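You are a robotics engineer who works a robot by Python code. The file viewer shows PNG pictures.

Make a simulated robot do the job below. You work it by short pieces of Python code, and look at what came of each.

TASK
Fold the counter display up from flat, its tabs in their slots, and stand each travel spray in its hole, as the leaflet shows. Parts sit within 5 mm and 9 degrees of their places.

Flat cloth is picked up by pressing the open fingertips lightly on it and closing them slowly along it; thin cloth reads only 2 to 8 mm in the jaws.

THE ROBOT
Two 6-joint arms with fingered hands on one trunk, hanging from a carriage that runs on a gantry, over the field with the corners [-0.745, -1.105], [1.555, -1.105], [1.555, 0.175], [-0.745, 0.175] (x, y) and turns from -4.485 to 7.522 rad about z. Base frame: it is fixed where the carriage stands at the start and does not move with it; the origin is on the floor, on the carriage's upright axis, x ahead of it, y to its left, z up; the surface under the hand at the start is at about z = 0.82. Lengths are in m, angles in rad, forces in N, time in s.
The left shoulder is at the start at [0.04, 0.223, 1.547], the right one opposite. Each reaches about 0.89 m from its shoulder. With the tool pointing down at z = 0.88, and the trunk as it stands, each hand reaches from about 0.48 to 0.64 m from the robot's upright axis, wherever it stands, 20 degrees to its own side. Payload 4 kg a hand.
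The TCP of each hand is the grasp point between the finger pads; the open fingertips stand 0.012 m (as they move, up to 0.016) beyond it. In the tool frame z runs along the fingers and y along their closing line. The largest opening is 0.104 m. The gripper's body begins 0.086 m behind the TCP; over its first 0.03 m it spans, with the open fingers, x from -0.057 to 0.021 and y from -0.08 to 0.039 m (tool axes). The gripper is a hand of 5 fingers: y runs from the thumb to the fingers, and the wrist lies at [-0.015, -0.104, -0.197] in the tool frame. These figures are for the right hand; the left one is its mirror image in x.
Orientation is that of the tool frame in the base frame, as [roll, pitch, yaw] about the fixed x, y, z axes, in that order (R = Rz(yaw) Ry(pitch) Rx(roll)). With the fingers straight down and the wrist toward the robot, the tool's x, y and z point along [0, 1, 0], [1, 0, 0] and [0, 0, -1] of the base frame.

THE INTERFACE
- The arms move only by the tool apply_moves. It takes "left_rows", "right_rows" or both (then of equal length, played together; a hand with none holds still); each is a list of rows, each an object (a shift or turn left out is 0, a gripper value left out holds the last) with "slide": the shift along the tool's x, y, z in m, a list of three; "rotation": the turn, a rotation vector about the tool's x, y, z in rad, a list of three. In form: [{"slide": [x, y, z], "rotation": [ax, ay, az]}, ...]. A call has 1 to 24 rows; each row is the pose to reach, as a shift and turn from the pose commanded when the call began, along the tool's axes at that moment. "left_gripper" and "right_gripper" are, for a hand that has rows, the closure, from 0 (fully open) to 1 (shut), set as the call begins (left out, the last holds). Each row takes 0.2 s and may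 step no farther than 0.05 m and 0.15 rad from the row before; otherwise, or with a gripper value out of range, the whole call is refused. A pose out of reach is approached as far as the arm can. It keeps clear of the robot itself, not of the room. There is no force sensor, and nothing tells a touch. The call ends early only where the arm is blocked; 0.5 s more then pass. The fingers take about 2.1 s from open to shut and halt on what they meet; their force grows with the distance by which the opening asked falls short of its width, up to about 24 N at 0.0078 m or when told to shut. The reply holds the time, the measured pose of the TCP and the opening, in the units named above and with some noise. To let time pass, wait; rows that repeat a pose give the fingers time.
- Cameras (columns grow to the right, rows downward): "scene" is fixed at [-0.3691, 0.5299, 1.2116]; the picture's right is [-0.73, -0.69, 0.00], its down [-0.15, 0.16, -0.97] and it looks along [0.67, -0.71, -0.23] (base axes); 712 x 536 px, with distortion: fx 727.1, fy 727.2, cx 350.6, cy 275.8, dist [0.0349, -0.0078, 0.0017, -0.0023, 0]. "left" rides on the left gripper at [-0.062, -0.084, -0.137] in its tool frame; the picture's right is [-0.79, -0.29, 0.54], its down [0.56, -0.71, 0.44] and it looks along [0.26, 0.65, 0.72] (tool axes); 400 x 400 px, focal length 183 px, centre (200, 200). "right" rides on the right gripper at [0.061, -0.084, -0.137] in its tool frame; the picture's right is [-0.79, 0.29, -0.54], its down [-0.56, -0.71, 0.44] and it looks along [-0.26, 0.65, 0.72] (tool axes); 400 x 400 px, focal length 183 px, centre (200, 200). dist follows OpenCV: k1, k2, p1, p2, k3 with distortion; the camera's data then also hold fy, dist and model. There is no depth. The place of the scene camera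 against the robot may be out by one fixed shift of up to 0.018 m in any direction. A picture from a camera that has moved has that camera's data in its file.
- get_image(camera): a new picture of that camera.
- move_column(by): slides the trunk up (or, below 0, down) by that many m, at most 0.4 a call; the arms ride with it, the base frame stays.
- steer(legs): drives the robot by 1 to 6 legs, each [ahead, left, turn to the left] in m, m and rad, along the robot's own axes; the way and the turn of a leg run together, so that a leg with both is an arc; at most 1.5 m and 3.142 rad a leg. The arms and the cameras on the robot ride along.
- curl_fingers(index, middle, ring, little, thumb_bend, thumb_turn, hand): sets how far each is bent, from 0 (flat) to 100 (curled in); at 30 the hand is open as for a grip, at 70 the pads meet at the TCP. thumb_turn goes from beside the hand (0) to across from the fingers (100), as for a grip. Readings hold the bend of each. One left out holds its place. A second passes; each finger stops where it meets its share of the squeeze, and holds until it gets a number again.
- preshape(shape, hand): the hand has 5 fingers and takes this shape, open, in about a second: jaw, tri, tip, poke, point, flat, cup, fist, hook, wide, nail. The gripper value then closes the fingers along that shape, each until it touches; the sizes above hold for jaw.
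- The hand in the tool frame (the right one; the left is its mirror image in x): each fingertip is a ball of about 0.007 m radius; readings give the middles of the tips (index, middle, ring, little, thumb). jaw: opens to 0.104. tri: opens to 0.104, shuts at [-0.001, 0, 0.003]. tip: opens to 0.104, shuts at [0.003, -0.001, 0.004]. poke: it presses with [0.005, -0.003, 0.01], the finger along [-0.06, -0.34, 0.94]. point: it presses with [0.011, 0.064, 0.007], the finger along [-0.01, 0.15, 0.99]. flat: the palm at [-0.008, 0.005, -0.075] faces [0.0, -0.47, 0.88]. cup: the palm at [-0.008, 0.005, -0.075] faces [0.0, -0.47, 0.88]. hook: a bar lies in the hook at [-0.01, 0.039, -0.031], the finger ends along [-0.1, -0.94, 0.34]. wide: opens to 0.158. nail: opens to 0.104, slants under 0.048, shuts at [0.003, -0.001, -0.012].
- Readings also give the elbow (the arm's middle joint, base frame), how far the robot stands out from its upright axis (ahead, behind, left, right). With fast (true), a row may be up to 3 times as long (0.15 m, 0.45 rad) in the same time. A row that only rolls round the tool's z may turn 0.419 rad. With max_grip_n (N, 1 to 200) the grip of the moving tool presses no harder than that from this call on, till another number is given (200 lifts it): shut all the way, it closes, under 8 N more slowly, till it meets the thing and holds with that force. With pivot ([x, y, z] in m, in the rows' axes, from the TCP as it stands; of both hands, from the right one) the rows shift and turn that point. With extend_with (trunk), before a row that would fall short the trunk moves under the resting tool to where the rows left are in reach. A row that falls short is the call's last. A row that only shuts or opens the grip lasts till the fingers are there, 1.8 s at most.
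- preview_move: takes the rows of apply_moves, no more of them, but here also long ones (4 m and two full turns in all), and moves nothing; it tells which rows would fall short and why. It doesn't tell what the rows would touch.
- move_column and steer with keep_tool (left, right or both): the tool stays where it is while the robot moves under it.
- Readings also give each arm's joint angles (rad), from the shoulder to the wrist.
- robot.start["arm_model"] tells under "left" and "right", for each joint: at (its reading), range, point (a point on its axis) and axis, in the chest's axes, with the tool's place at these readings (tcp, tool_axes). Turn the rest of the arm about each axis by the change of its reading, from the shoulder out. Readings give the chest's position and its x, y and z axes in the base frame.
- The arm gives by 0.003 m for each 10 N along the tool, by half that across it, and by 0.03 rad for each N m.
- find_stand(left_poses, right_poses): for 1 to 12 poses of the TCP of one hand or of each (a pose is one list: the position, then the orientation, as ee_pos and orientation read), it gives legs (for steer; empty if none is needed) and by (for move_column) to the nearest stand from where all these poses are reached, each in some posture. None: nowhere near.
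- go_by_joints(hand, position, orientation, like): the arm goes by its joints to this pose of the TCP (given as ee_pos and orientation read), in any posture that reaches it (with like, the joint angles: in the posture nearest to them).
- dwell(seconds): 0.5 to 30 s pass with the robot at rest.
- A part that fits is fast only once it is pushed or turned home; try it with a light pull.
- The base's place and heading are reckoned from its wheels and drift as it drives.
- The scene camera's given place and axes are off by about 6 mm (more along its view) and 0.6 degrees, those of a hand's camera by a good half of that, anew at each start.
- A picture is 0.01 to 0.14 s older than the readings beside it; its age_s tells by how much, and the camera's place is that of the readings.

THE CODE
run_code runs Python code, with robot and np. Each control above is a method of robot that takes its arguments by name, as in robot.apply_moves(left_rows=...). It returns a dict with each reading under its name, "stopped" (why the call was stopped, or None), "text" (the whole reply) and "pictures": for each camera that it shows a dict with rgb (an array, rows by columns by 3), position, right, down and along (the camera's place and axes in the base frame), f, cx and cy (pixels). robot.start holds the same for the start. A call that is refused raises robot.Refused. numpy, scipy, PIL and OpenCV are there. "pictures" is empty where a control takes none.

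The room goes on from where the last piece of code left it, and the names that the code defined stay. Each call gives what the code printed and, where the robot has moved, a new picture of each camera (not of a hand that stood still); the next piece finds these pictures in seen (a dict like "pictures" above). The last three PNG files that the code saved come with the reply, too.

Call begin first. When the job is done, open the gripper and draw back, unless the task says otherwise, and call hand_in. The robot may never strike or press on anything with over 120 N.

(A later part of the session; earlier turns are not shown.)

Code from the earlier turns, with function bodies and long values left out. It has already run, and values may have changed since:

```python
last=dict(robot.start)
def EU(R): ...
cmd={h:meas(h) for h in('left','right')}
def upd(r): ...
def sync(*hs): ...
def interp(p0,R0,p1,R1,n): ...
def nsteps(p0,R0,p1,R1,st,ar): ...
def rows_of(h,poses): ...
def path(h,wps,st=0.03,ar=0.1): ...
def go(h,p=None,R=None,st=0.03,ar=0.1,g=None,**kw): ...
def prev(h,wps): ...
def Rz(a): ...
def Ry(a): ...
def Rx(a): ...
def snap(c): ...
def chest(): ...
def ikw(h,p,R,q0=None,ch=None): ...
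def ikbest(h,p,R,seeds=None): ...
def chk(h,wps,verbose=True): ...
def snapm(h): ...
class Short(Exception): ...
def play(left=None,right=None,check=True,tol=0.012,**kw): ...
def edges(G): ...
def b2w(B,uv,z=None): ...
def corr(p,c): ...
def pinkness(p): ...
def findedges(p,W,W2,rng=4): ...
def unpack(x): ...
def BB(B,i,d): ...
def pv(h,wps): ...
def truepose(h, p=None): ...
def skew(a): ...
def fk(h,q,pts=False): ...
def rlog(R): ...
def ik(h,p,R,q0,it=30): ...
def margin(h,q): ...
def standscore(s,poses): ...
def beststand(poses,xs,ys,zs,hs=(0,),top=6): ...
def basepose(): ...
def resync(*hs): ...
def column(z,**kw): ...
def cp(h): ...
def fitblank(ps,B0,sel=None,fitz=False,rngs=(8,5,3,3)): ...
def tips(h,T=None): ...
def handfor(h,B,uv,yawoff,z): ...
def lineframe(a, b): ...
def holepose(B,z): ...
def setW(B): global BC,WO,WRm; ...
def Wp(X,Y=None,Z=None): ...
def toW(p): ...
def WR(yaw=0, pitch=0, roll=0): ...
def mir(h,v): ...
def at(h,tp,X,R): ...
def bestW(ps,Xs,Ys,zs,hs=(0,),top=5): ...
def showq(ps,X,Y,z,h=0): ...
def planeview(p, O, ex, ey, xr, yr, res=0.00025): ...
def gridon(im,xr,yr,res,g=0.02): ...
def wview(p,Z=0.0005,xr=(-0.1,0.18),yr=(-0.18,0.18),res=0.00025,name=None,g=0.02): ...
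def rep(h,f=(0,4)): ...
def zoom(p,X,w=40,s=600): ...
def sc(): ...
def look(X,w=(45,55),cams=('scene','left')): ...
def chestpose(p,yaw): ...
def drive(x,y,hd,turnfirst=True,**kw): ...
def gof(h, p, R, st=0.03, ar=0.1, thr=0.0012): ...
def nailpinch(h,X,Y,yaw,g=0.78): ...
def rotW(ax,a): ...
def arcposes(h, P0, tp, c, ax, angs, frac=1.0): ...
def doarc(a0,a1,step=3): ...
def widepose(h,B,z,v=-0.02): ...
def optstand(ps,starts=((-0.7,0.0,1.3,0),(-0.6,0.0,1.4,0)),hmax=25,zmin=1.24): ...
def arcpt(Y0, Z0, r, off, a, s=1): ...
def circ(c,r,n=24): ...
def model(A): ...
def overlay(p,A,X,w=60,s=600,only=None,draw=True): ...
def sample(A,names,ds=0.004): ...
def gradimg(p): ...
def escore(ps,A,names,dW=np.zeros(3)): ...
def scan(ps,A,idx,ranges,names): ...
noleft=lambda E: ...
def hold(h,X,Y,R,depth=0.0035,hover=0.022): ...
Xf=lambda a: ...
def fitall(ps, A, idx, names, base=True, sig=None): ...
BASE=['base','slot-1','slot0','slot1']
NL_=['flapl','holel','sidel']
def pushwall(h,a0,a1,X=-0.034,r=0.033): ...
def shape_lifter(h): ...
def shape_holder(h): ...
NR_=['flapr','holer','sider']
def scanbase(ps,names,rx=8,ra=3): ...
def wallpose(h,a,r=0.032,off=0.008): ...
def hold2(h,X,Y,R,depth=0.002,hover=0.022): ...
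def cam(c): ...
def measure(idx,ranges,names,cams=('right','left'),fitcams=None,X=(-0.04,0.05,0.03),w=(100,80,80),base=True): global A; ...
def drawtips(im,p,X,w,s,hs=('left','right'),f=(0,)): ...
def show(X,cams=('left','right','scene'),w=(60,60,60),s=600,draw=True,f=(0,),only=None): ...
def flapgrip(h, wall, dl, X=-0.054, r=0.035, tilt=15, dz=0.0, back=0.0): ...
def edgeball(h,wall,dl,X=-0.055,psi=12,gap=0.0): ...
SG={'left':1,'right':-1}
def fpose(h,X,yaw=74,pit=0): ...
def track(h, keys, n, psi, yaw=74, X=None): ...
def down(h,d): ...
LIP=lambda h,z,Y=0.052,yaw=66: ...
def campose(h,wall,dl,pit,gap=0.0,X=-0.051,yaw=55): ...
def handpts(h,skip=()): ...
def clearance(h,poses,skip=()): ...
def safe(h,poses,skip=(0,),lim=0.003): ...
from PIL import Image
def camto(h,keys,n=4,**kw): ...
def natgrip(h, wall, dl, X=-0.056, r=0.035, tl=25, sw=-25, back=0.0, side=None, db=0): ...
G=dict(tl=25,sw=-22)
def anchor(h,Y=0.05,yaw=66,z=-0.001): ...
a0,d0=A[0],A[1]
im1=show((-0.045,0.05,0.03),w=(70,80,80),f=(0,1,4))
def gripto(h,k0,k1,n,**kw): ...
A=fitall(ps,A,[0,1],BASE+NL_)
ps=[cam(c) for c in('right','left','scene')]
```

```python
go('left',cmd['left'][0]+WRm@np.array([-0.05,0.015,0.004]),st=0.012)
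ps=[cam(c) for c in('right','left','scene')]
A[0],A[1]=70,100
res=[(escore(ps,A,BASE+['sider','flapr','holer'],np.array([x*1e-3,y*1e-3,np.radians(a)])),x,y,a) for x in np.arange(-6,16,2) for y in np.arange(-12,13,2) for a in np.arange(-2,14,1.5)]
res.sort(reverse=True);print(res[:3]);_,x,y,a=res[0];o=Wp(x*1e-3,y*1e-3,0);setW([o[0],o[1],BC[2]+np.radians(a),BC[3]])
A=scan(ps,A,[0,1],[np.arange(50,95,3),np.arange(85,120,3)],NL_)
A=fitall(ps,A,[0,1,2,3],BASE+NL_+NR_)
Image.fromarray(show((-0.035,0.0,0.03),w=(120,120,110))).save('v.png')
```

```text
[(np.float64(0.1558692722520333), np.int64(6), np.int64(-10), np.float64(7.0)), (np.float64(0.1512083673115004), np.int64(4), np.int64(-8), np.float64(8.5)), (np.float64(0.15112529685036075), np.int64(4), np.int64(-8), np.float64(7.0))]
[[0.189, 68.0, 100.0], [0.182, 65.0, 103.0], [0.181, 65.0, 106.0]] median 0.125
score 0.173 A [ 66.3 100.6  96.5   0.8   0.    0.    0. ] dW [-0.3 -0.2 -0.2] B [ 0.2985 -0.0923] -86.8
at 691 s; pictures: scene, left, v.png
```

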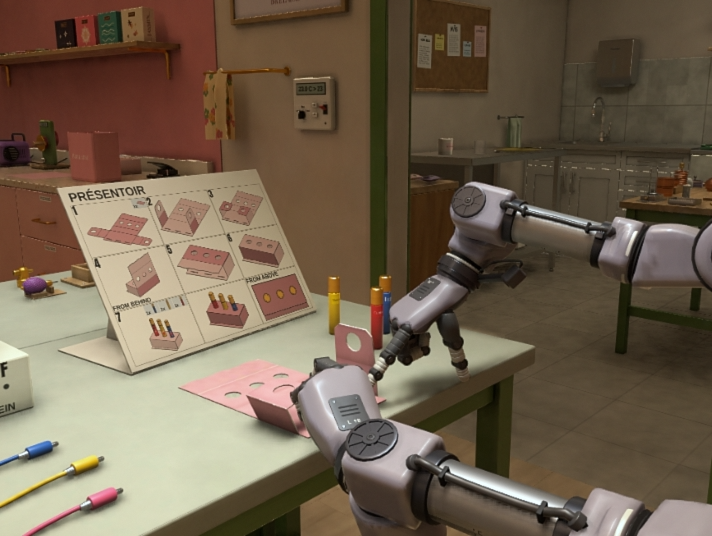

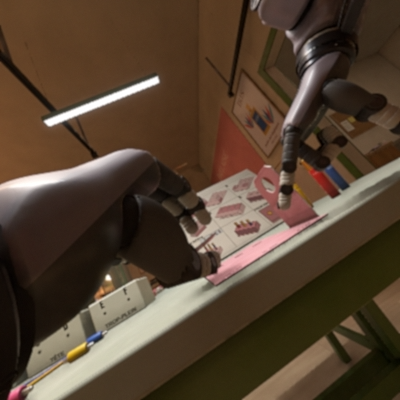

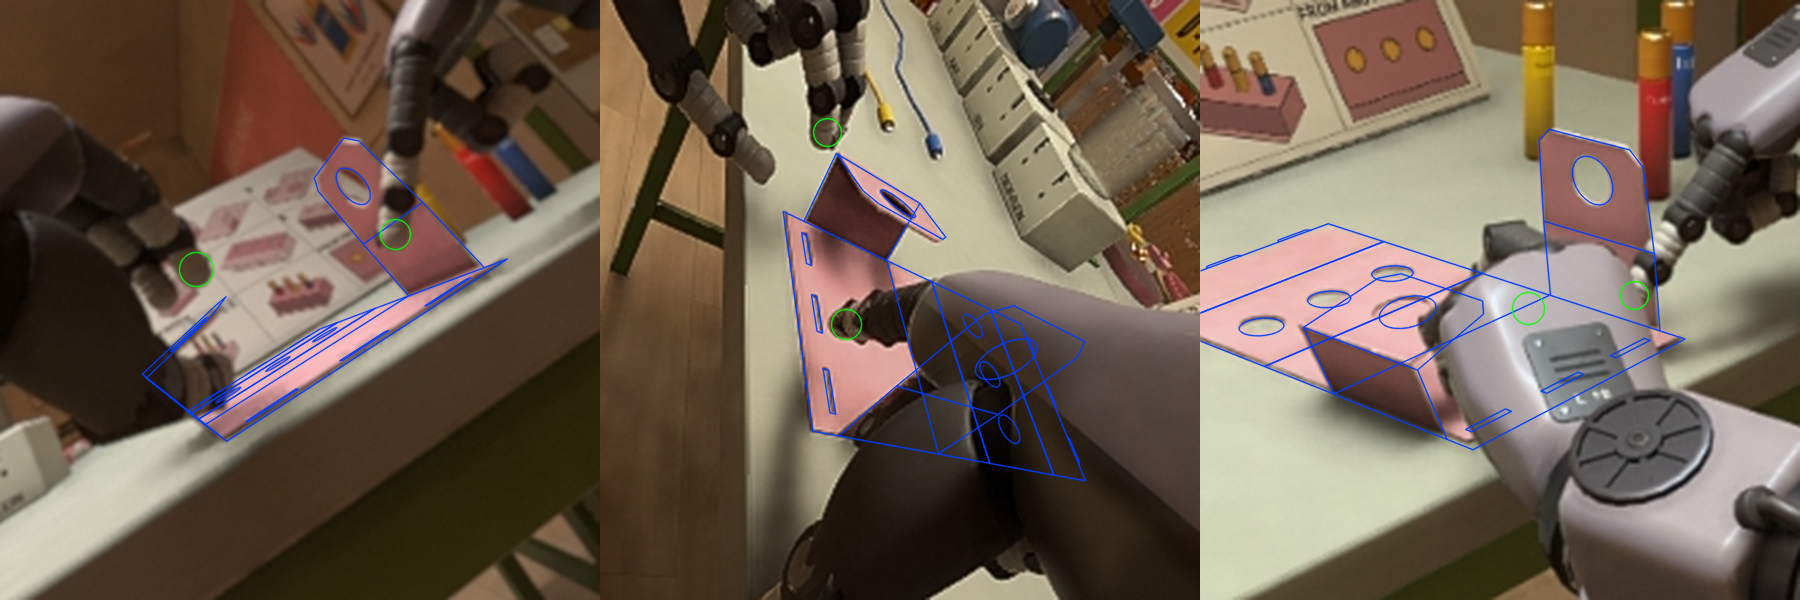

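```python
go('right',cmd['right'][0]+WRm@np.array([-0.02,-0.01,0.015]),st=0.015,max_grip_n=200)
upd(robot.preshape(shape='point',hand='right'));upd(robot.dwell(seconds=0.5));resync('right');print(last['right_fingertips'][0],last['right_bend'])
IP=np.array(last['right_fingertips'][0])
gof('right',*LIP('right',0.018,Y=0.048,yaw=62))
for z in(0.009,0.004,0.0,-0.004):
    go('right',*LIP('right',z,Y=0.048,yaw=62),st=0.003,tol=0.02);rep('right',(0,))
upd(robot.dwell(seconds=2));rep('right',(0,))
Image.fromarray(show((-0.035,0.0,0.03),w=(120,120,110))).save('v.png')
```

```text
[0.0122, 0.0625, -0.001] [29.0, 100.0, 100.0, 100.0, 99.0, 87.0]
right err [ 2.4 -0.2  1.2] rot [ 0. -5.  0.] tipsW [[-75.6, -48.2, 10.1]] [29.0, 100.0, 100.0, 100.0, 99.0, 87.0] 0.0957
right err [0.2 0.2 4.1] rot [-2. -3. -2.] tipsW [[-77.2, -46.4, 7.3]] [28.0, 100.0, 100.0, 100.0, 99.0, 87.0] 0.0
right off by [ 0.001  -0.0011  0.0056] 0.017
right err [ 2.8 -0.9  6. ] rot [-17.  -3.  -5.] tipsW [[-74.0, -46.5, 7.0]] [27.0, 100.0, 100.0, 100.0, 99.0, 87.0] 0.0
right off by [ 0.0025 -0.0003  0.0083] 0.03
right err [3.1 0.3 8.9] rot [-31.  -1.  -7.] tipsW [[-74.8, -46.3, 6.7]] [28.0, 100.0, 100.0, 100.0, 99.0, 87.0] 0.0
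right err [2.1 0.8 8.2] rot [-34.   4.  -7.] tipsW [[-74.6, -47.2, 4.8]] [28.0, 100.0, 100.0, 100.0, 99.0, 87.0] 0.0
at 701 s; pictures: scene, right, v.png
```

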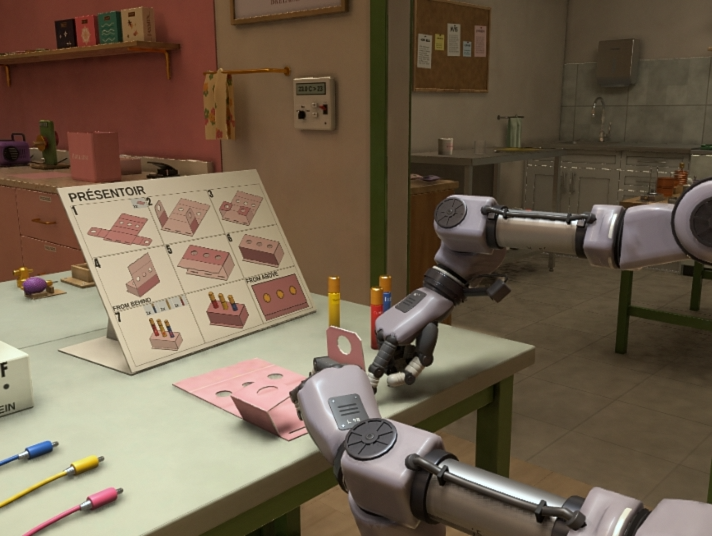

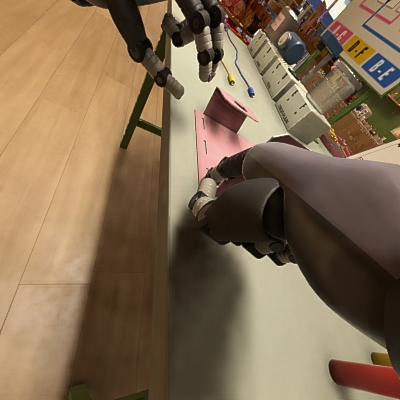

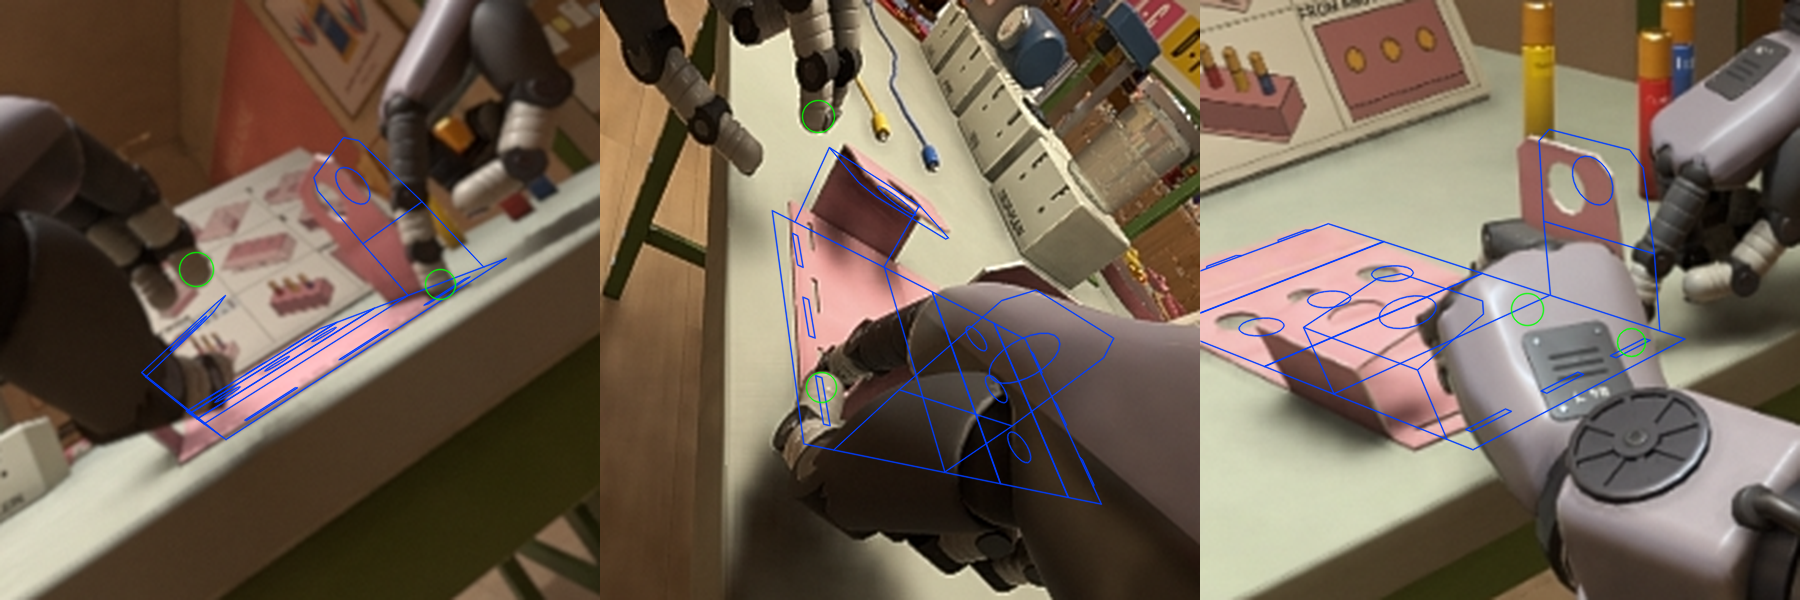

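```python
def findbase(ps,names,xs,ys,as_):
    res=[(escore(ps,A,names,np.array([x*1e-3,y*1e-3,np.radians(a)])),x,y,a) for x in xs for y in ys for a in as_]
    res.sort(reverse=True);print(np.round(res[:3],3).tolist());_,x,y,a=res[0];o=Wp(x*1e-3,y*1e-3,0);setW([o[0],o[1],BC[2]+np.radians(a),BC[3]])
ps=[cam(c) for c in('right','left','scene')]
findbase(ps,BASE+NL_+NR_,np.arange(-4,12,2),np.arange(6,28,2),np.arange(-9,5,1.5))
A=fitall(ps,A,[0,1,2,3],BASE+NL_+NR_);rep('right',(0,))
Image.fromarray(show((-0.035,0.0,0.03),w=(120,120,110))).save('v.png')
```

```text
[[0.145, 8.0, 12.0, -4.5], [0.144, 6.0, 14.0, -4.5], [0.143, 8.0, 14.0, -4.5]]
score 0.152 A [ 65.5 103.2  99.8  -4.7   0.    0.    0. ] dW [-1.4  0.5 -0.3] B [ 0.3044 -0.0793] -91.6
right err [2.  1.  8.2] rot [-34.   4.  -7.] tipsW [[-75.9, -66.4, 4.8]] [28.0, 100.0, 100.0, 100.0, 99.0, 87.0] 0.0
at 701 s; pictures: v.png
```

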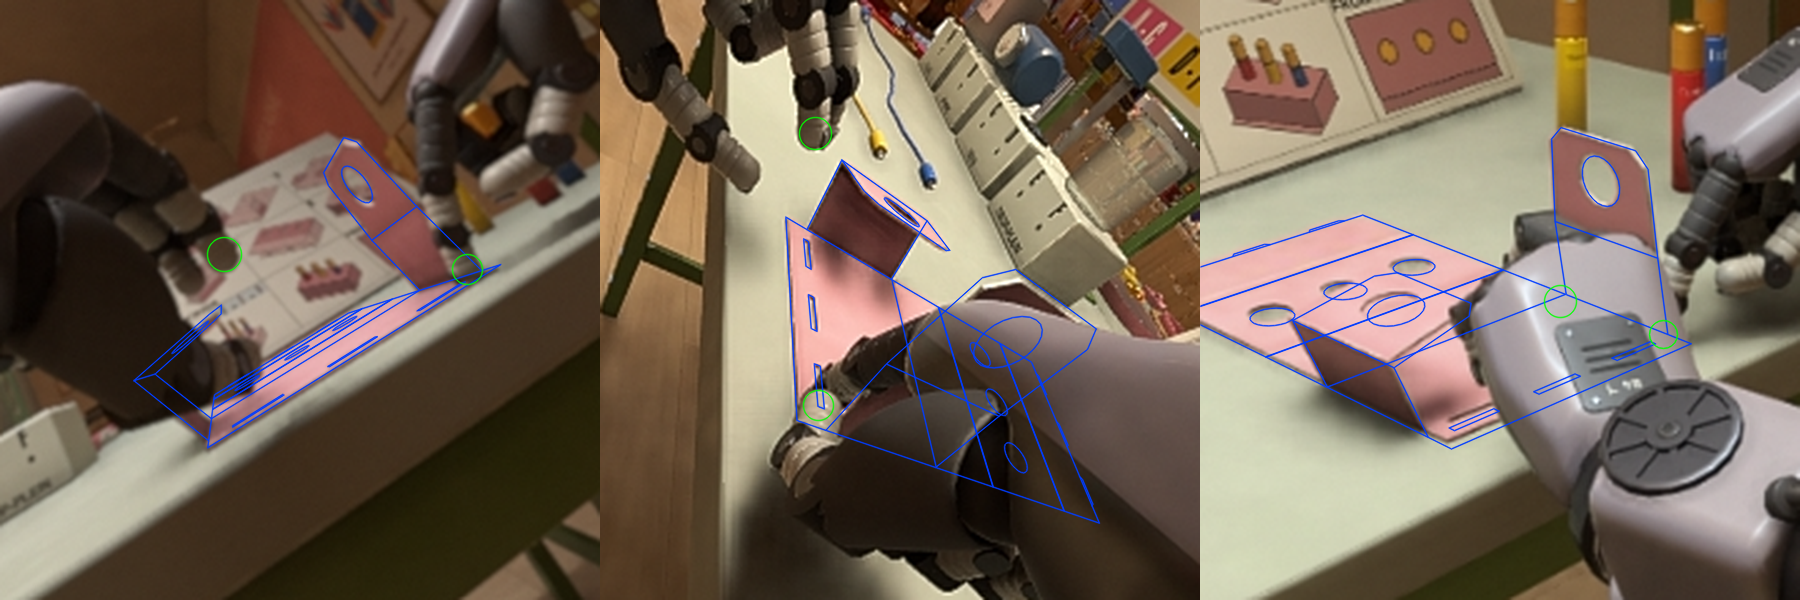

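```python
a0,d0=66,102
for tl in(10,15,20):
  for sw in(-15,-22,-30):
    G2=dict(tl=tl,sw=sw)
    ps=[natgrip('left',a0,d0,back=0.04,**G2),natgrip('left',a0,d0,**G2)]+gripto('left',(a0,d0),(85,68),4,**G2)
    print(tl,sw,clearance('left',ps,(4,)),end=' ');chk('left',ps)
```

```text
10 -15 (-0.0175, 'thumbmcp', 1) left FAIL at [ 0.2085 -0.0088  0.8647] min margin -0.12 [ 0.66  0.02  0.    0.24  2.86 -1.2  -2.69]
10 -22 (-0.0191, 'thumbmcp', 1) left FAIL at [ 0.2102 -0.004   0.8636] min margin -0.25 [ 0.78  0.06  0.    0.03  2.83 -1.35 -2.6 ]
10 -30 (-0.0207, 'thumbmcp', 1) left FAIL at [0.2129 0.0013 0.8625] min margin 0.00 [ 0.56  0.09  0.    0.53  2.72 -1.17 -2.36]
15 -15 (-0.0123, 'thumbmcp', 1) left FAIL at [ 0.2469 -0.02    0.8671] min margin -0.01 [ 0.58  0.01  0.    0.54  2.85 -0.9  -2.62]
15 -22 (-0.0139, 'thumbmcp', 1) left FAIL at [ 0.2286 -0.0118  0.8654] min margin 0.02 [ 0.61  0.05  0.    0.48  2.74 -1.01 -2.48]
15 -30 (-0.0157, 'thumbmcp', 1) left FAIL at [0.2129 0.0013 0.8627] min margin -0.25 [ 0.84  0.1   0.    0.03  2.66 -1.35 -2.45]
20 -15 (-0.0063, 'thumbmcp', 1) left FAIL at [ 0.2469 -0.0251  0.874 ] min margin -0.00 [ 0.64 -0.    0.    0.45  2.86 -0.88 -2.53]
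20 -22 (-0.0084, 'thumbmcp', 1) left FAIL at [ 0.247  -0.0196  0.8672] min margin -0.16 [ 0.79  0.04  0.    0.18  2.7  -1.05 -2.51]
20 -30 (-0.0103, 'thumbmcp', 1) left FAIL at [ 0.23   -0.0089  0.8651] min margin -0.05 [ 0.7   0.09  0.    0.37  2.56 -1.07 -2.31]
at 701 s; pictures: none, as the robot has not moved
```

```python
go('right',cmd['right'][0]+WRm@np.array([-0.002,0,0.016]),st=0.006,tol=0.03)
go('right',cmd['right'][0]+WRm@np.array([-0.04,-0.015,0.02]),st=0.01,tol=0.03);resync('right')
G1=dict(tl=30,sw=-22);G2=dict(tl=16,sw=-22)
psl=[natgrip('left',a0,d0,back=0.04,**G1),natgrip('left',a0,d0,**G1)];print(clearance('left',psl,(4,)))
Bcur=BC.copy();Bnew=np.array([0.276,-0.09,-np.pi/2,BC[3]])
setW(Bnew)
psl+=[natgrip('left',a0,d0,**G1),natgrip('left',a0,d0,**G2),natgrip('left',115,70,**G2)];print(clearance('left',psl[2:],(4,)))
LIP=lambda h,z,Y=0.056,yaw=62,X=-0.080: fpose(h,[X,SG[h]*Y,z],yaw,0)
st=optstand({'left':psl,'right':[LIP('right',0.0)]},starts=((-0.72,-0.05,1.26,3),(-0.7,-0.08,1.2,5)),zmin=1.15)
setW(Bcur)
```

```text
(0.004, 'thumbmcp', 1)
(0.0118, 'thumbmcp', 2)
margin 0.17 W [-0.763 -0.144  1.184  0.139] stand [-0.487 -0.234  1.184 13.907]
at 703 s; pictures: scene, right
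```

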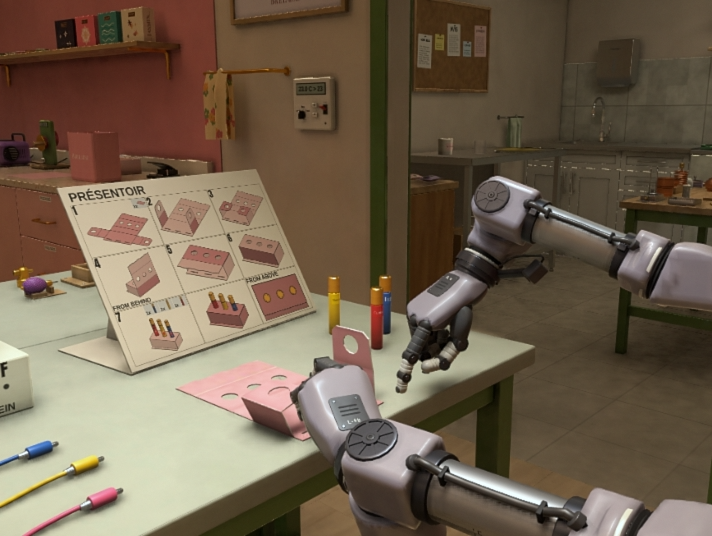

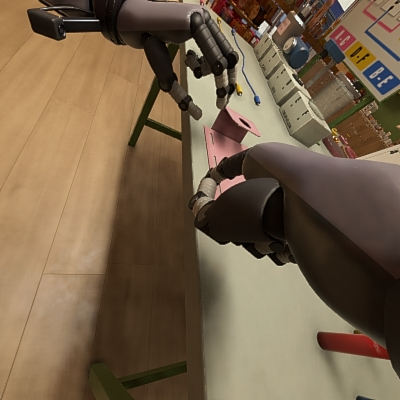

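```python
go('left',cmd['left'][0]+WRm@np.array([-0.025,0.005,0.005]),st=0.015)
def restand(st,keep='both'):
    x0,y0,h0=basepose();dh=np.radians(st[3])-h0
    # one arc leg that ends at the wanted place
    d=Rz(-np.degrees(h0))@np.array([st[0]-x0,st[1]-y0,0])
    if abs(dh)>1e-3:
        S,C=np.sin(dh)/dh,(1-np.cos(dh))/dh;d2=np.linalg.solve(np.array([[S,-C],[C,S]]),d[:2])
    else: d2=d[:2]
    r=upd(robot.steer(legs=[[float(d2[0]),float(d2[1]),float(dh)]],keep_tool=keep));print(r.get('stopped'),np.round(basepose(),3))
    dz=st[2]-last['chest position'][2]
    if abs(dz)>0.005: r=upd(robot.move_column(by=float(dz),keep_tool=keep));print(r.get('stopped'),last['chest position'])
    resync()
restand(st)
print(toW(tips('left'))[[0,1,4]].round(3),toW(tips('right'))[0].round(3),last['left_joint angles'],last['right_joint angles'])
ps=[cam(c) for c in('right','left','scene')]
A=fitall(ps,A,[0,1,2,3],BASE+NL_+NR_)
Image.fromarray(show((-0.035,0.0,0.03),w=(120,120,110))).save('v.png')
```

```text
None [-0.487 -0.236  0.241]
None [-0.4869, -0.2345, 1.1841]
[[-0.134  0.035  0.067]
 [-0.126  0.051  0.067]
 [-0.147  0.049  0.03 ]] [-0.121 -0.084  0.032] [0.384, -0.052, 0.0, 1.421, 1.569, -0.665, -1.466] [0.703, -0.101, 0.0, 1.4, 0.393, -1.641, -0.724]
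score 0.138 A [ 66.1 101.4 115.  -16.    0.    0.    0. ] dW [-9.4 -6.6  1.5] B [ 0.2948 -0.0856] -90.1
at 709 s; pictures: scene, left, v.png
```

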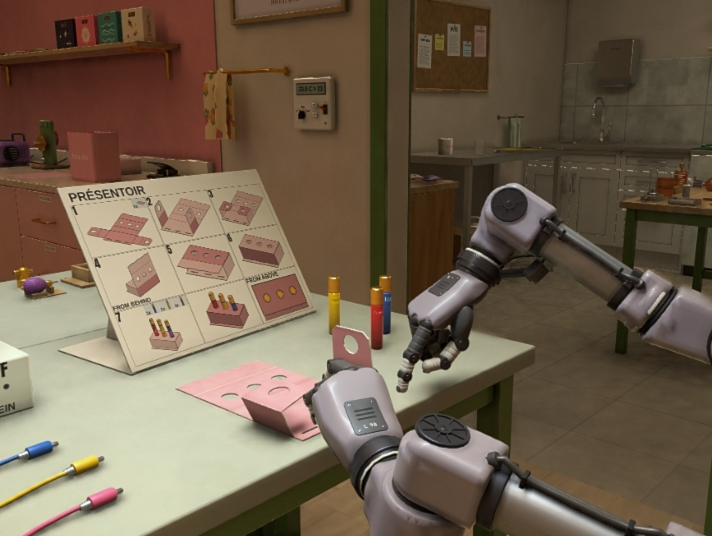

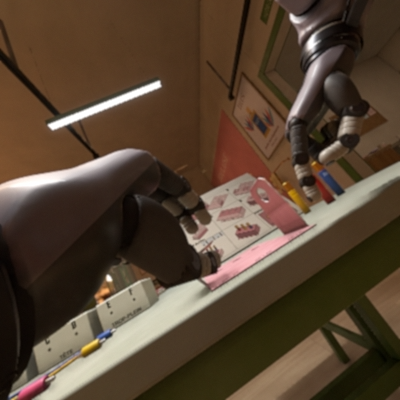

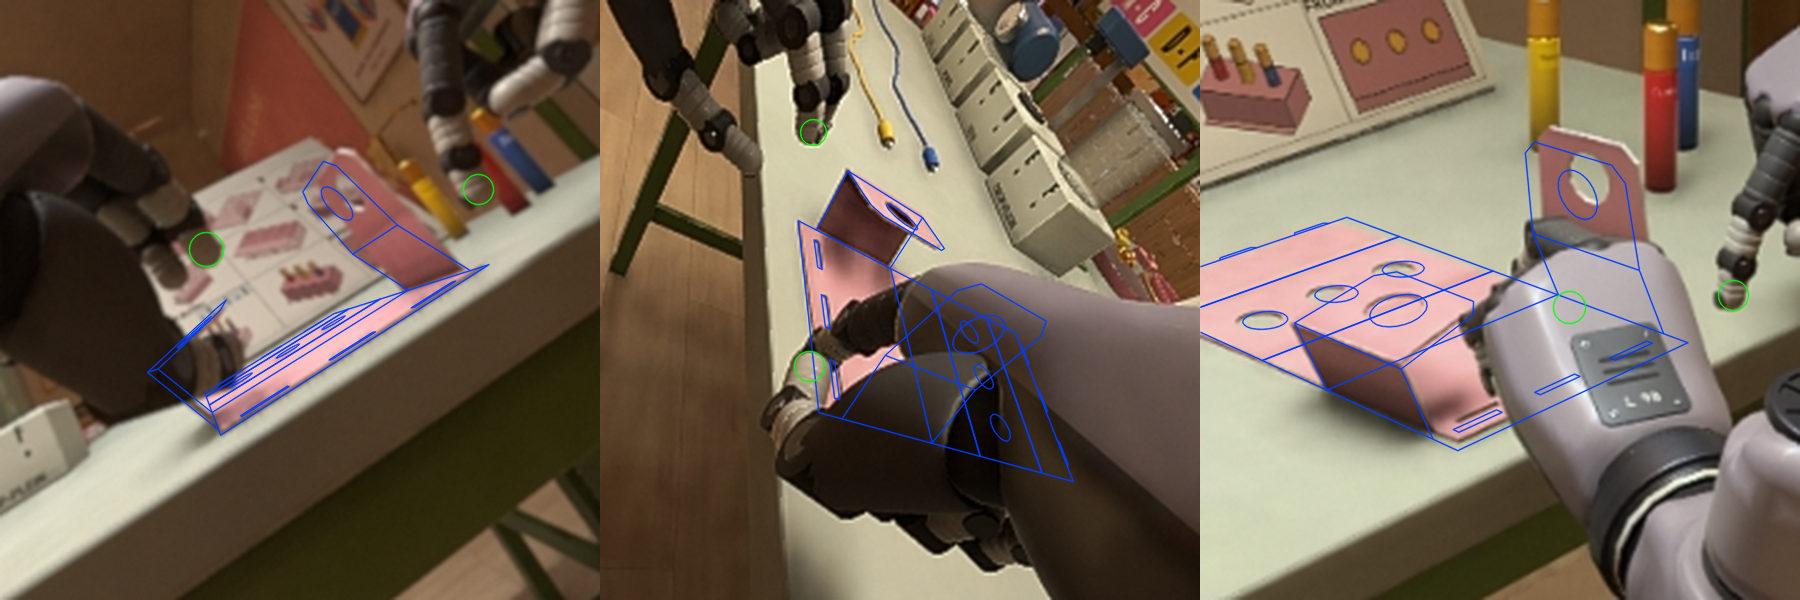

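```python
A[2],A[3]=96,0;A=fitall(ps,A,[0,1],BASE+NL_+NR_)
a0,d0=A[0],A[1];G1=dict(tl=24,sw=-22)
gof('left',*natgrip('left',a0,d0,back=0.045,**G1))
go('left',*natgrip('left',a0,d0,**G1),st=0.012)
play(left=[cmd['left']]*6,left_gripper=1.0,max_grip_n=6)
setW(Bnew)
go('left',*natgrip('left',a0,d0,**G1),st=0.006)
play(left=[cmd['left']]*3,left_gripper=0.72)
go('left',*natgrip('left',a0,d0,**G2),ar=0.05)
ps=[cam(c) for c in('right','left','scene')]
findbase(ps,BASE+NL_+NR_,np.arange(-6,7,2),np.arange(-6,7,2),np.arange(-4.5,5,1.5))
A=fitall(ps,A,[0,1],BASE+NL_+NR_)
Image.fromarray(show((-0.035,0.0,0.03),w=(120,120,110))).save('v.png')
```

```text
score 0.157 A [ 66.4 101.5  96.    0.    0.    0.    0. ] dW [2.4 1.5 1.6] B [ 0.2972 -0.0842] -88.4
[[0.141, 0.0, -6.0, 1.5], [0.14, 2.0, -6.0, 0.0], [0.14, 2.0, -6.0, 1.5]]
score 0.158 A [ 57.5 104.   96.    0.    0.    0.    0. ] dW [ 1.7 -0.9 -1.1] B [ 0.2777 -0.0968] -89.6
at 718 s; pictures: scene, left, v.png
```

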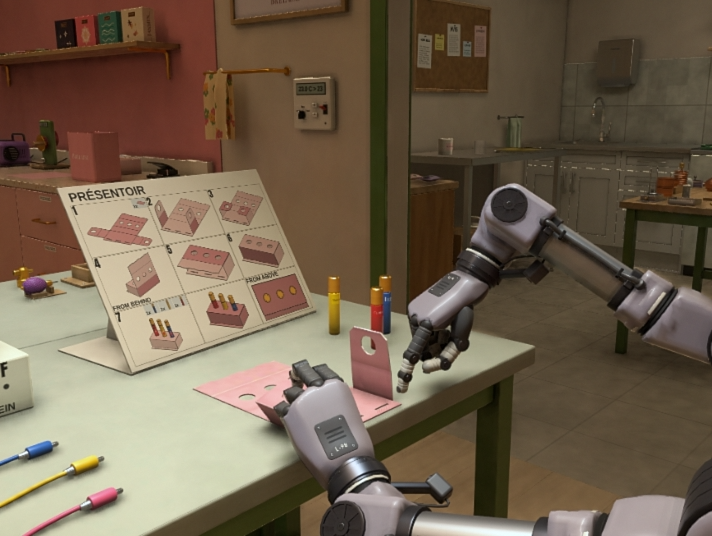

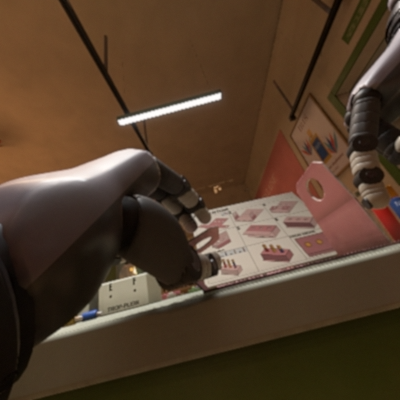

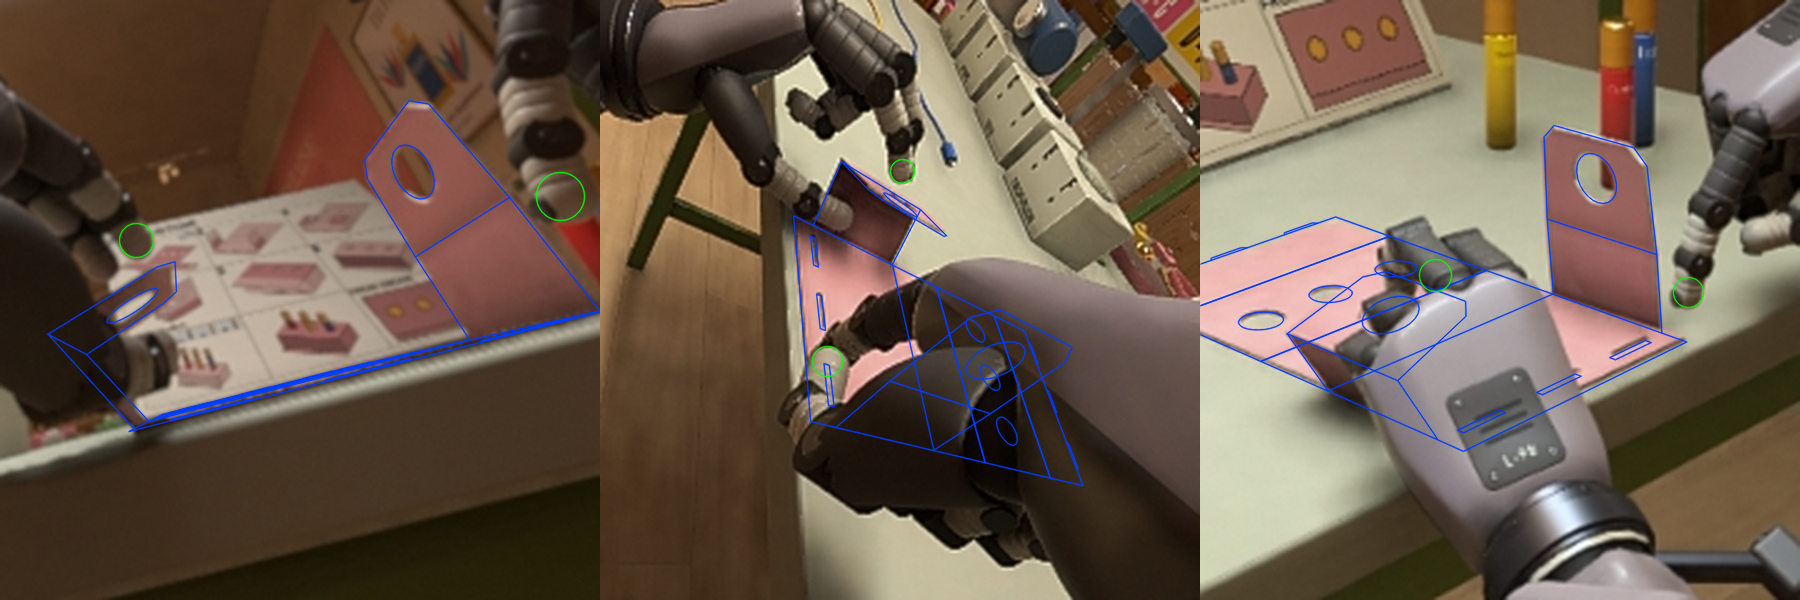

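```python
gof('right',*LIP('right',0.016,X=-0.095))
go('right',*LIP('right',0.013),st=0.006)
go('right',*LIP('right',0.007),st=0.003)
go('right',*LIP('right',-0.003),st=0.003,tol=0.02);rep('right',(0,))
ps=[cam(c) for c in('right','left','scene')]
A=fitall(ps,A,[0,1],BASE+NL_+NR_)
a0,d0=A[0],A[1]
go('left',*natgrip('left',a0,d0,**G2),st=0.005)
play(left=[cmd['left']]*5,left_gripper=1.0,max_grip_n=12)
ps=gripto('left',(a0,d0),(85,82),7,**G2);print(clearance('left',ps))
play(left=ps);upd(robot.dwell(seconds=0.5));rep('left',(0,1,4));rep('right',(0,))
A[0],A[1]=85,82
Image.fromarray(show((-0.045,0.02,0.03),w=(110,90,100),f=(0,1,4))).save('v.png')
```

```text
right off by [0.0031 0.0001 0.007 ] 0.035
right err [2.3 1.  7.6] rot [-33.  -3.  -2.] tipsW [[-76.1, -53.5, 6.9]] [27.0, 100.0, 100.0, 100.0, 99.0, 87.0] 0.0
score 0.167 A [ 56.  106.1  96.    0.    0.    0.    0. ] dW [0.8 1.1 0.3] B [ 0.2785 -0.0957] -89.3
(0.01, 'dip3', 0)
left err [ 1.5  1.  -0.5] rot [-8. -0.  1.] tipsW [[-56.7, 40.2, 53.9], [-50.1, 53.4, 52.7], [-58.1, 44.5, 41.2]] [71.0, 71.0, 100.0, 100.0, 68.0, 100.0] 0.0007
right err [1.3 2.4 7.3] rot [-39.  -1.  -2.] tipsW [[-78.9, -53.7, 5.2]] [29.0, 100.0, 100.0, 100.0, 99.0, 87.0] 0.0
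at 729 s; pictures: scene, right, left, v.png
```

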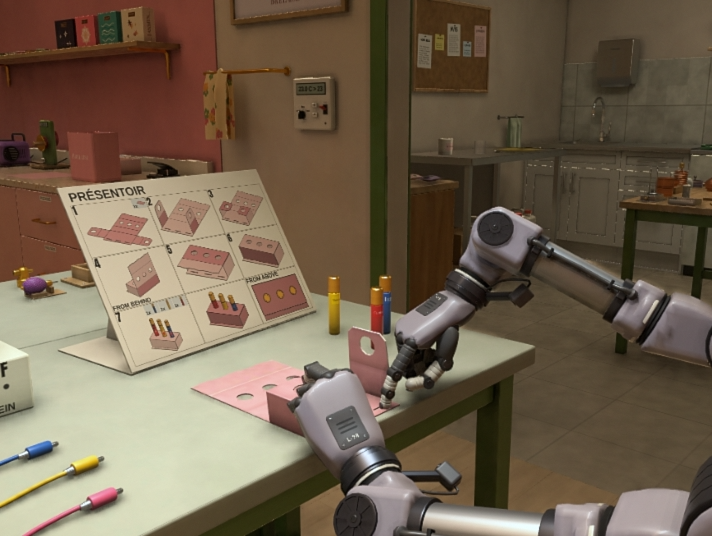

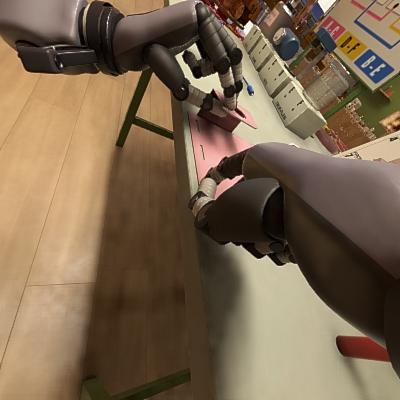

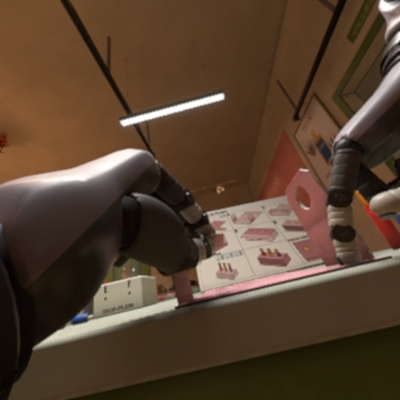

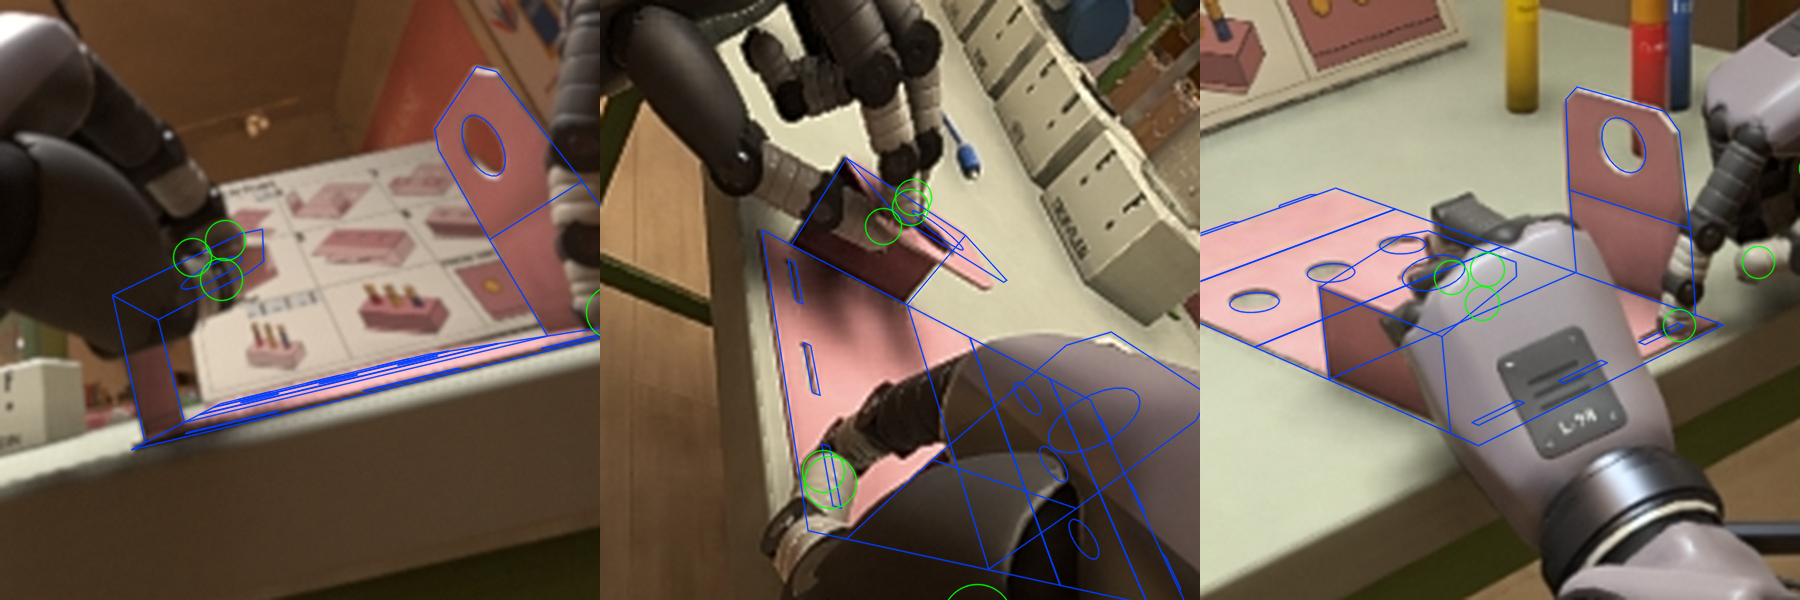

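```python
ps=gripto('left',(85,82),(115,63),7,**G2);print(clearance('left',ps))
play(left=ps);upd(robot.dwell(seconds=0.5));rep('left',(0,1,4));rep('right',(0,))
ps=[cam(c) for c in('right','left','scene')]
A=scan(ps,A,[0,1],[np.arange(95,125,3),np.arange(60,95,3)],NL_)
A=fitall(ps,A,[0,1],BASE+NL_+NR_)
Image.fromarray(show((-0.045,0.02,0.03),w=(110,90,100),f=(0,1,4))).save('v.png')
```

```text
(0.0098, 'thumbmcp', 6)
left err [ 0.3 -1.1 -1.1] rot [-3.  2. -1.] tipsW [[-57.9, 15.1, 41.8], [-51.3, 28.4, 43.1], [-59.3, 21.8, 30.1]] [71.0, 71.0, 100.0, 100.0, 68.0, 100.0] 0.0009
right err [1.5 2.6 7.5] rot [-39.  -1.  -2.] tipsW [[-78.5, -53.9, 6.5]] [29.0, 100.0, 100.0, 100.0, 99.0, 87.0] 0.0001
[[0.128, 116.0, 69.0], [0.126, 116.0, 66.0], [0.124, 113.0, 72.0]] median 0.090
score 0.138 A [115.3  69.2  96.    0.    0.    0.    0. ] dW [-0.1 -0.  -0.1] B [ 0.2785 -0.0958] -89.4
at 732 s; pictures: scene, left, v.png
```

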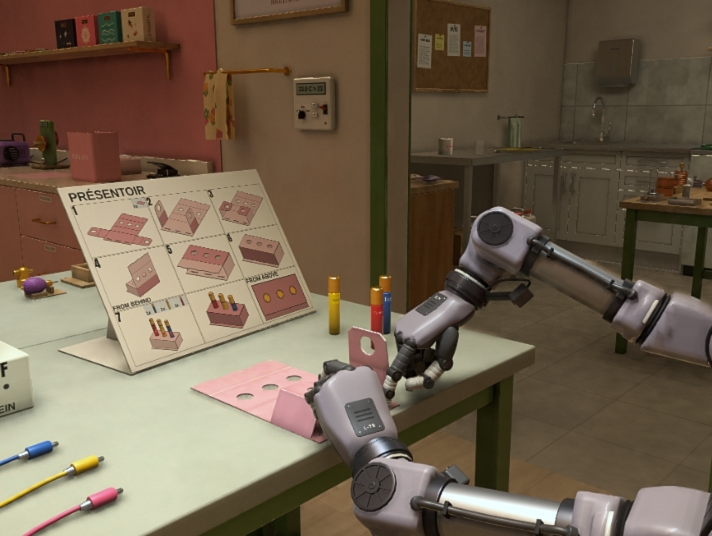

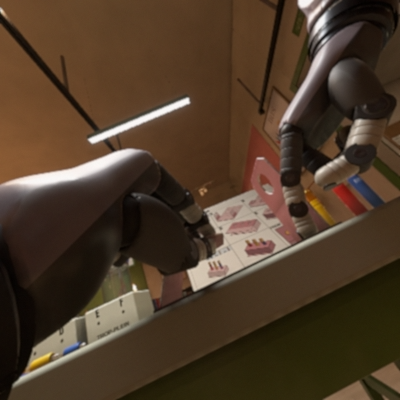

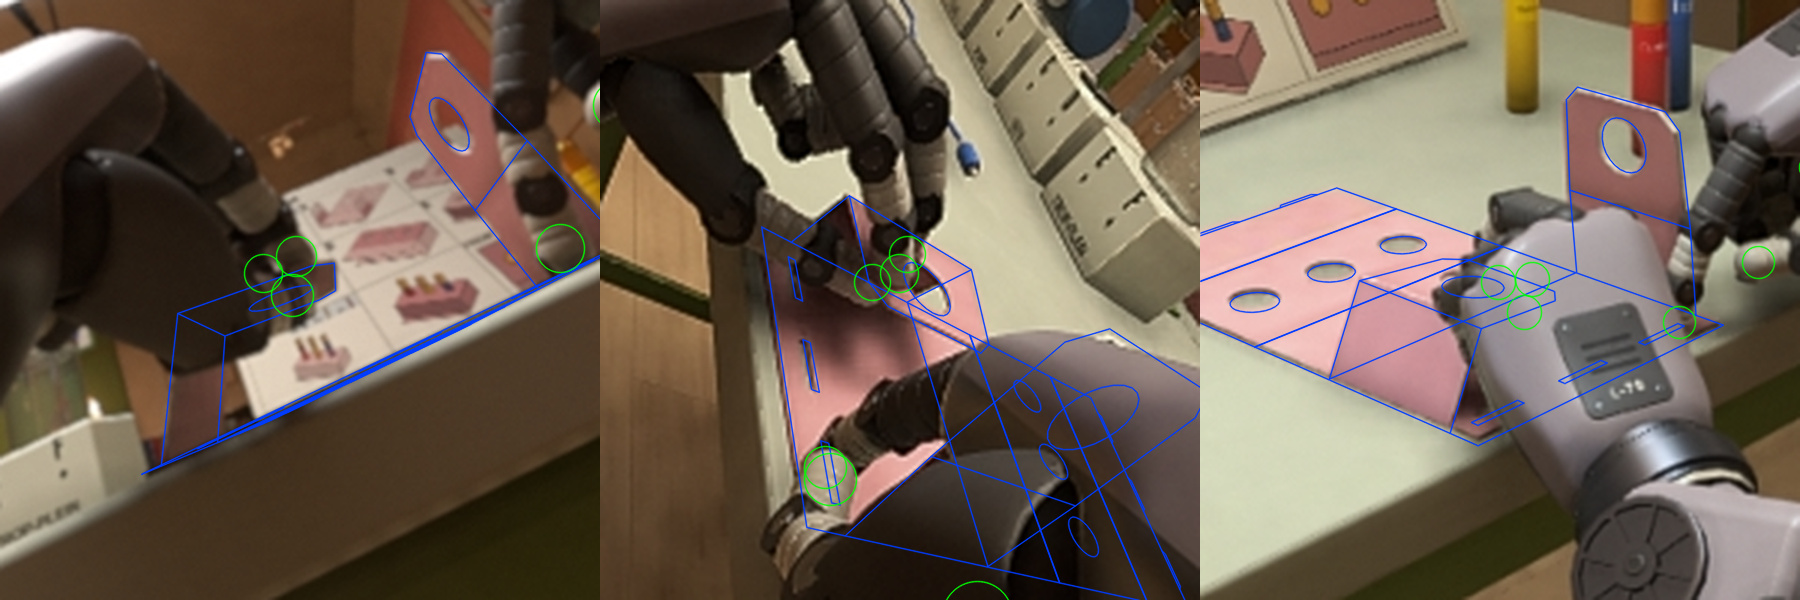

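```python
upd(robot.dwell(seconds=8))
play(left=gripto('left',(115,63),(88,88),5,**G2))
play(left=[cmd['left']]*3,left_gripper=0.72);upd(robot.dwell(seconds=3))
ps=[cam(c) for c in('right','left','scene')]
A=scan(ps,A,[0,1],[np.arange(70,105,3),np.arange(70,110,3)],NL_)
A=fitall(ps,A,[0,1],BASE+NL_+NR_)
Image.fromarray(show((-0.045,0.02,0.03),w=(110,90,100),f=(0,1,4))).save('v.png')
```

```text
[[0.176, 88.0, 88.0], [0.171, 91.0, 85.0], [0.163, 88.0, 91.0]] median 0.124
score 0.162 A [89.2 87.7 96.   0.   0.   0.   0. ] dW [-0.9  0.9  0.7] B [ 0.2776 -0.0948] -88.7
at 746 s; pictures: scene, left, v.png
```

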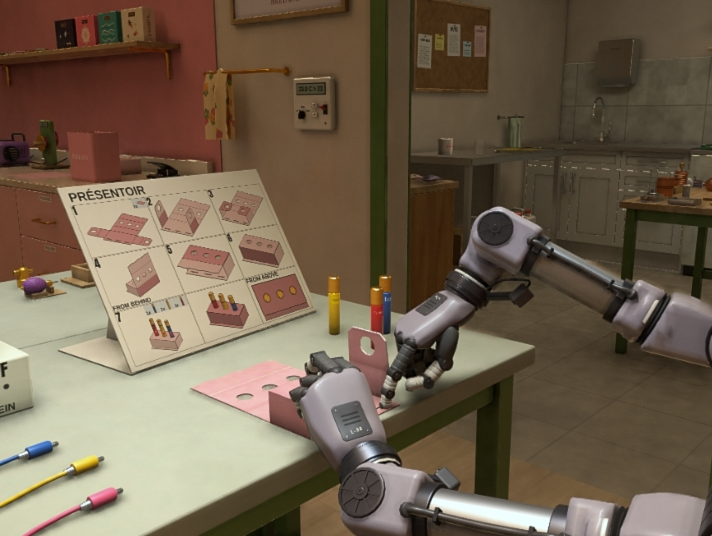

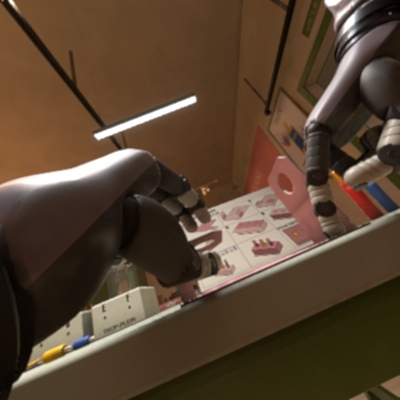

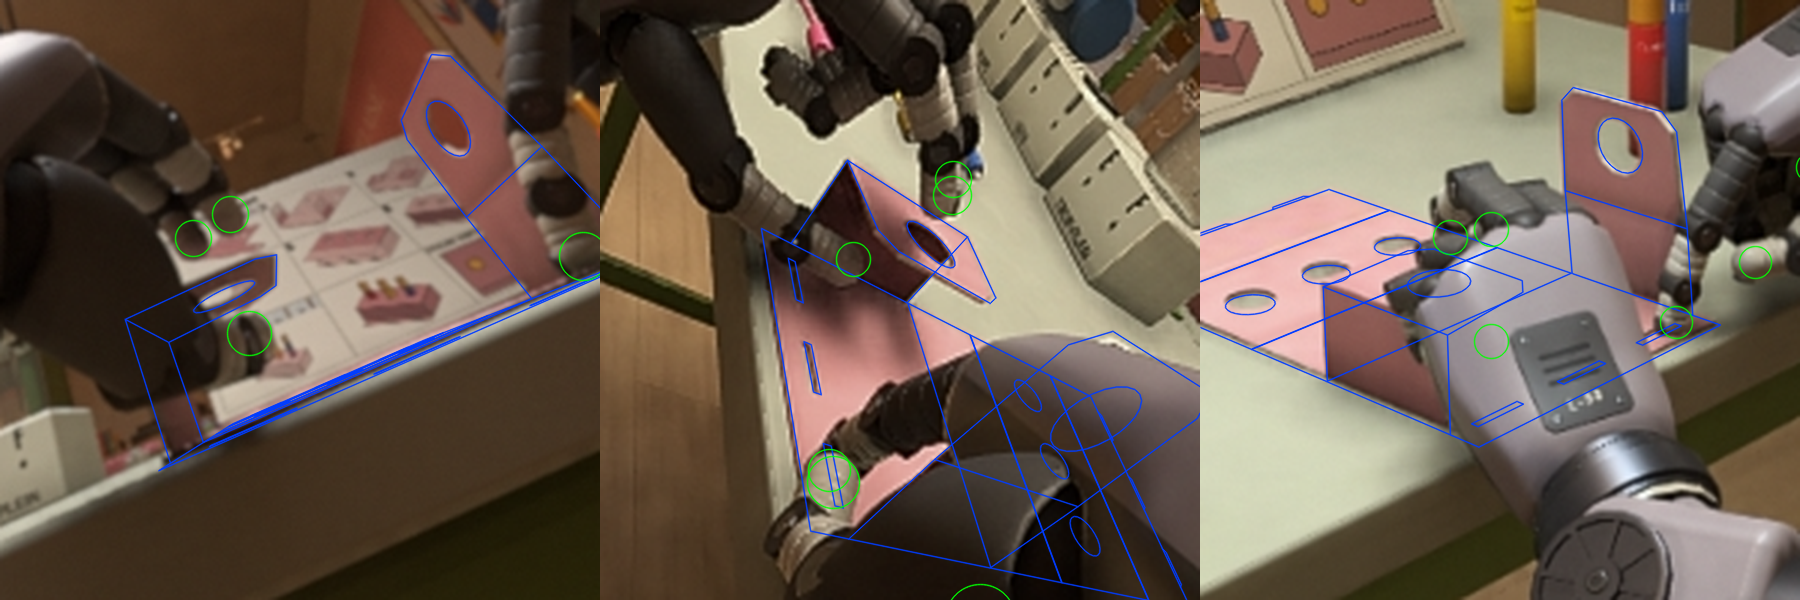

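```python
go('left',*natgrip('left',88,88,back=0.06,**G2),st=0.012)
go('left',cmd['left'][0]+WRm@np.array([-0.04,0.03,0.04]),st=0.03)
go('right',*LIP('right',0.008),st=0.004,tol=0.03)
go('right',*LIP('right',0.014),st=0.003,tol=0.03)
go('right',*LIP('right',0.03,X=-0.12),st=0.012);resync()
ps=[cam(c) for c in('right','left','scene')]
A=fitall(ps,A,[0,1],BASE+NL_+NR_)
keysR=[(96,0,20,-20),(92,40,10,-21),(82,80,0,-22),(71,116,-5,-22)]
def RG(k,back=0,tl=18): return natgrip('right',k[0],k[1],db=k[2],sw=k[3],tl=tl,back=back)
for tl in(14,20):
    psr=[RG(keysR[0],0.05,tl)]+[RG(k,0,tl) for k in keysR]+[RG((90,90,0,-22),0.05,tl)]
    print([toW(p+R@np.array([-0.015,-0.104,-0.197])).round(2).tolist() for p,R in psr])
    st=optstand({'right':psr,'left':[LIP('left',0.0)]},starts=((-0.77,0.2,1.15,-18),(-0.72,0.1,1.2,-10)),zmin=1.1)
Image.fromarray(show((-0.045,0.0,0.03),w=(110,110,100))).save('v.png')
```

```text
score 0.153 A [89.3 86.7 96.   0.   0.   0.   0. ] dW [-1.7 -6.8  1.1] B [ 0.2761 -0.1017] -87.6
[[-0.3, -0.07, -0.04], [-0.26, -0.06, -0.03], [-0.26, -0.09, -0.03], [-0.25, -0.12, -0.03], [-0.25, -0.15, -0.01], [-0.3, -0.15, -0.01]]
margin -0.30 W [-0.668  0.074  1.1    0.102] stand [-0.395 -0.055  1.1   12.53 ]
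[[-0.31, -0.09, -0.03], [-0.26, -0.08, -0.02], [-0.26, -0.11, -0.01], [-0.26, -0.13, -0.01], [-0.26, -0.15, 0.01], [-0.3, -0.16, 0.01]]
margin 0.17 W [-0.765  0.255  1.103 -0.244] stand [ -0.499   0.122   1.103 -22.052]
at 752 s; pictures: scene, right, left, v.png
```

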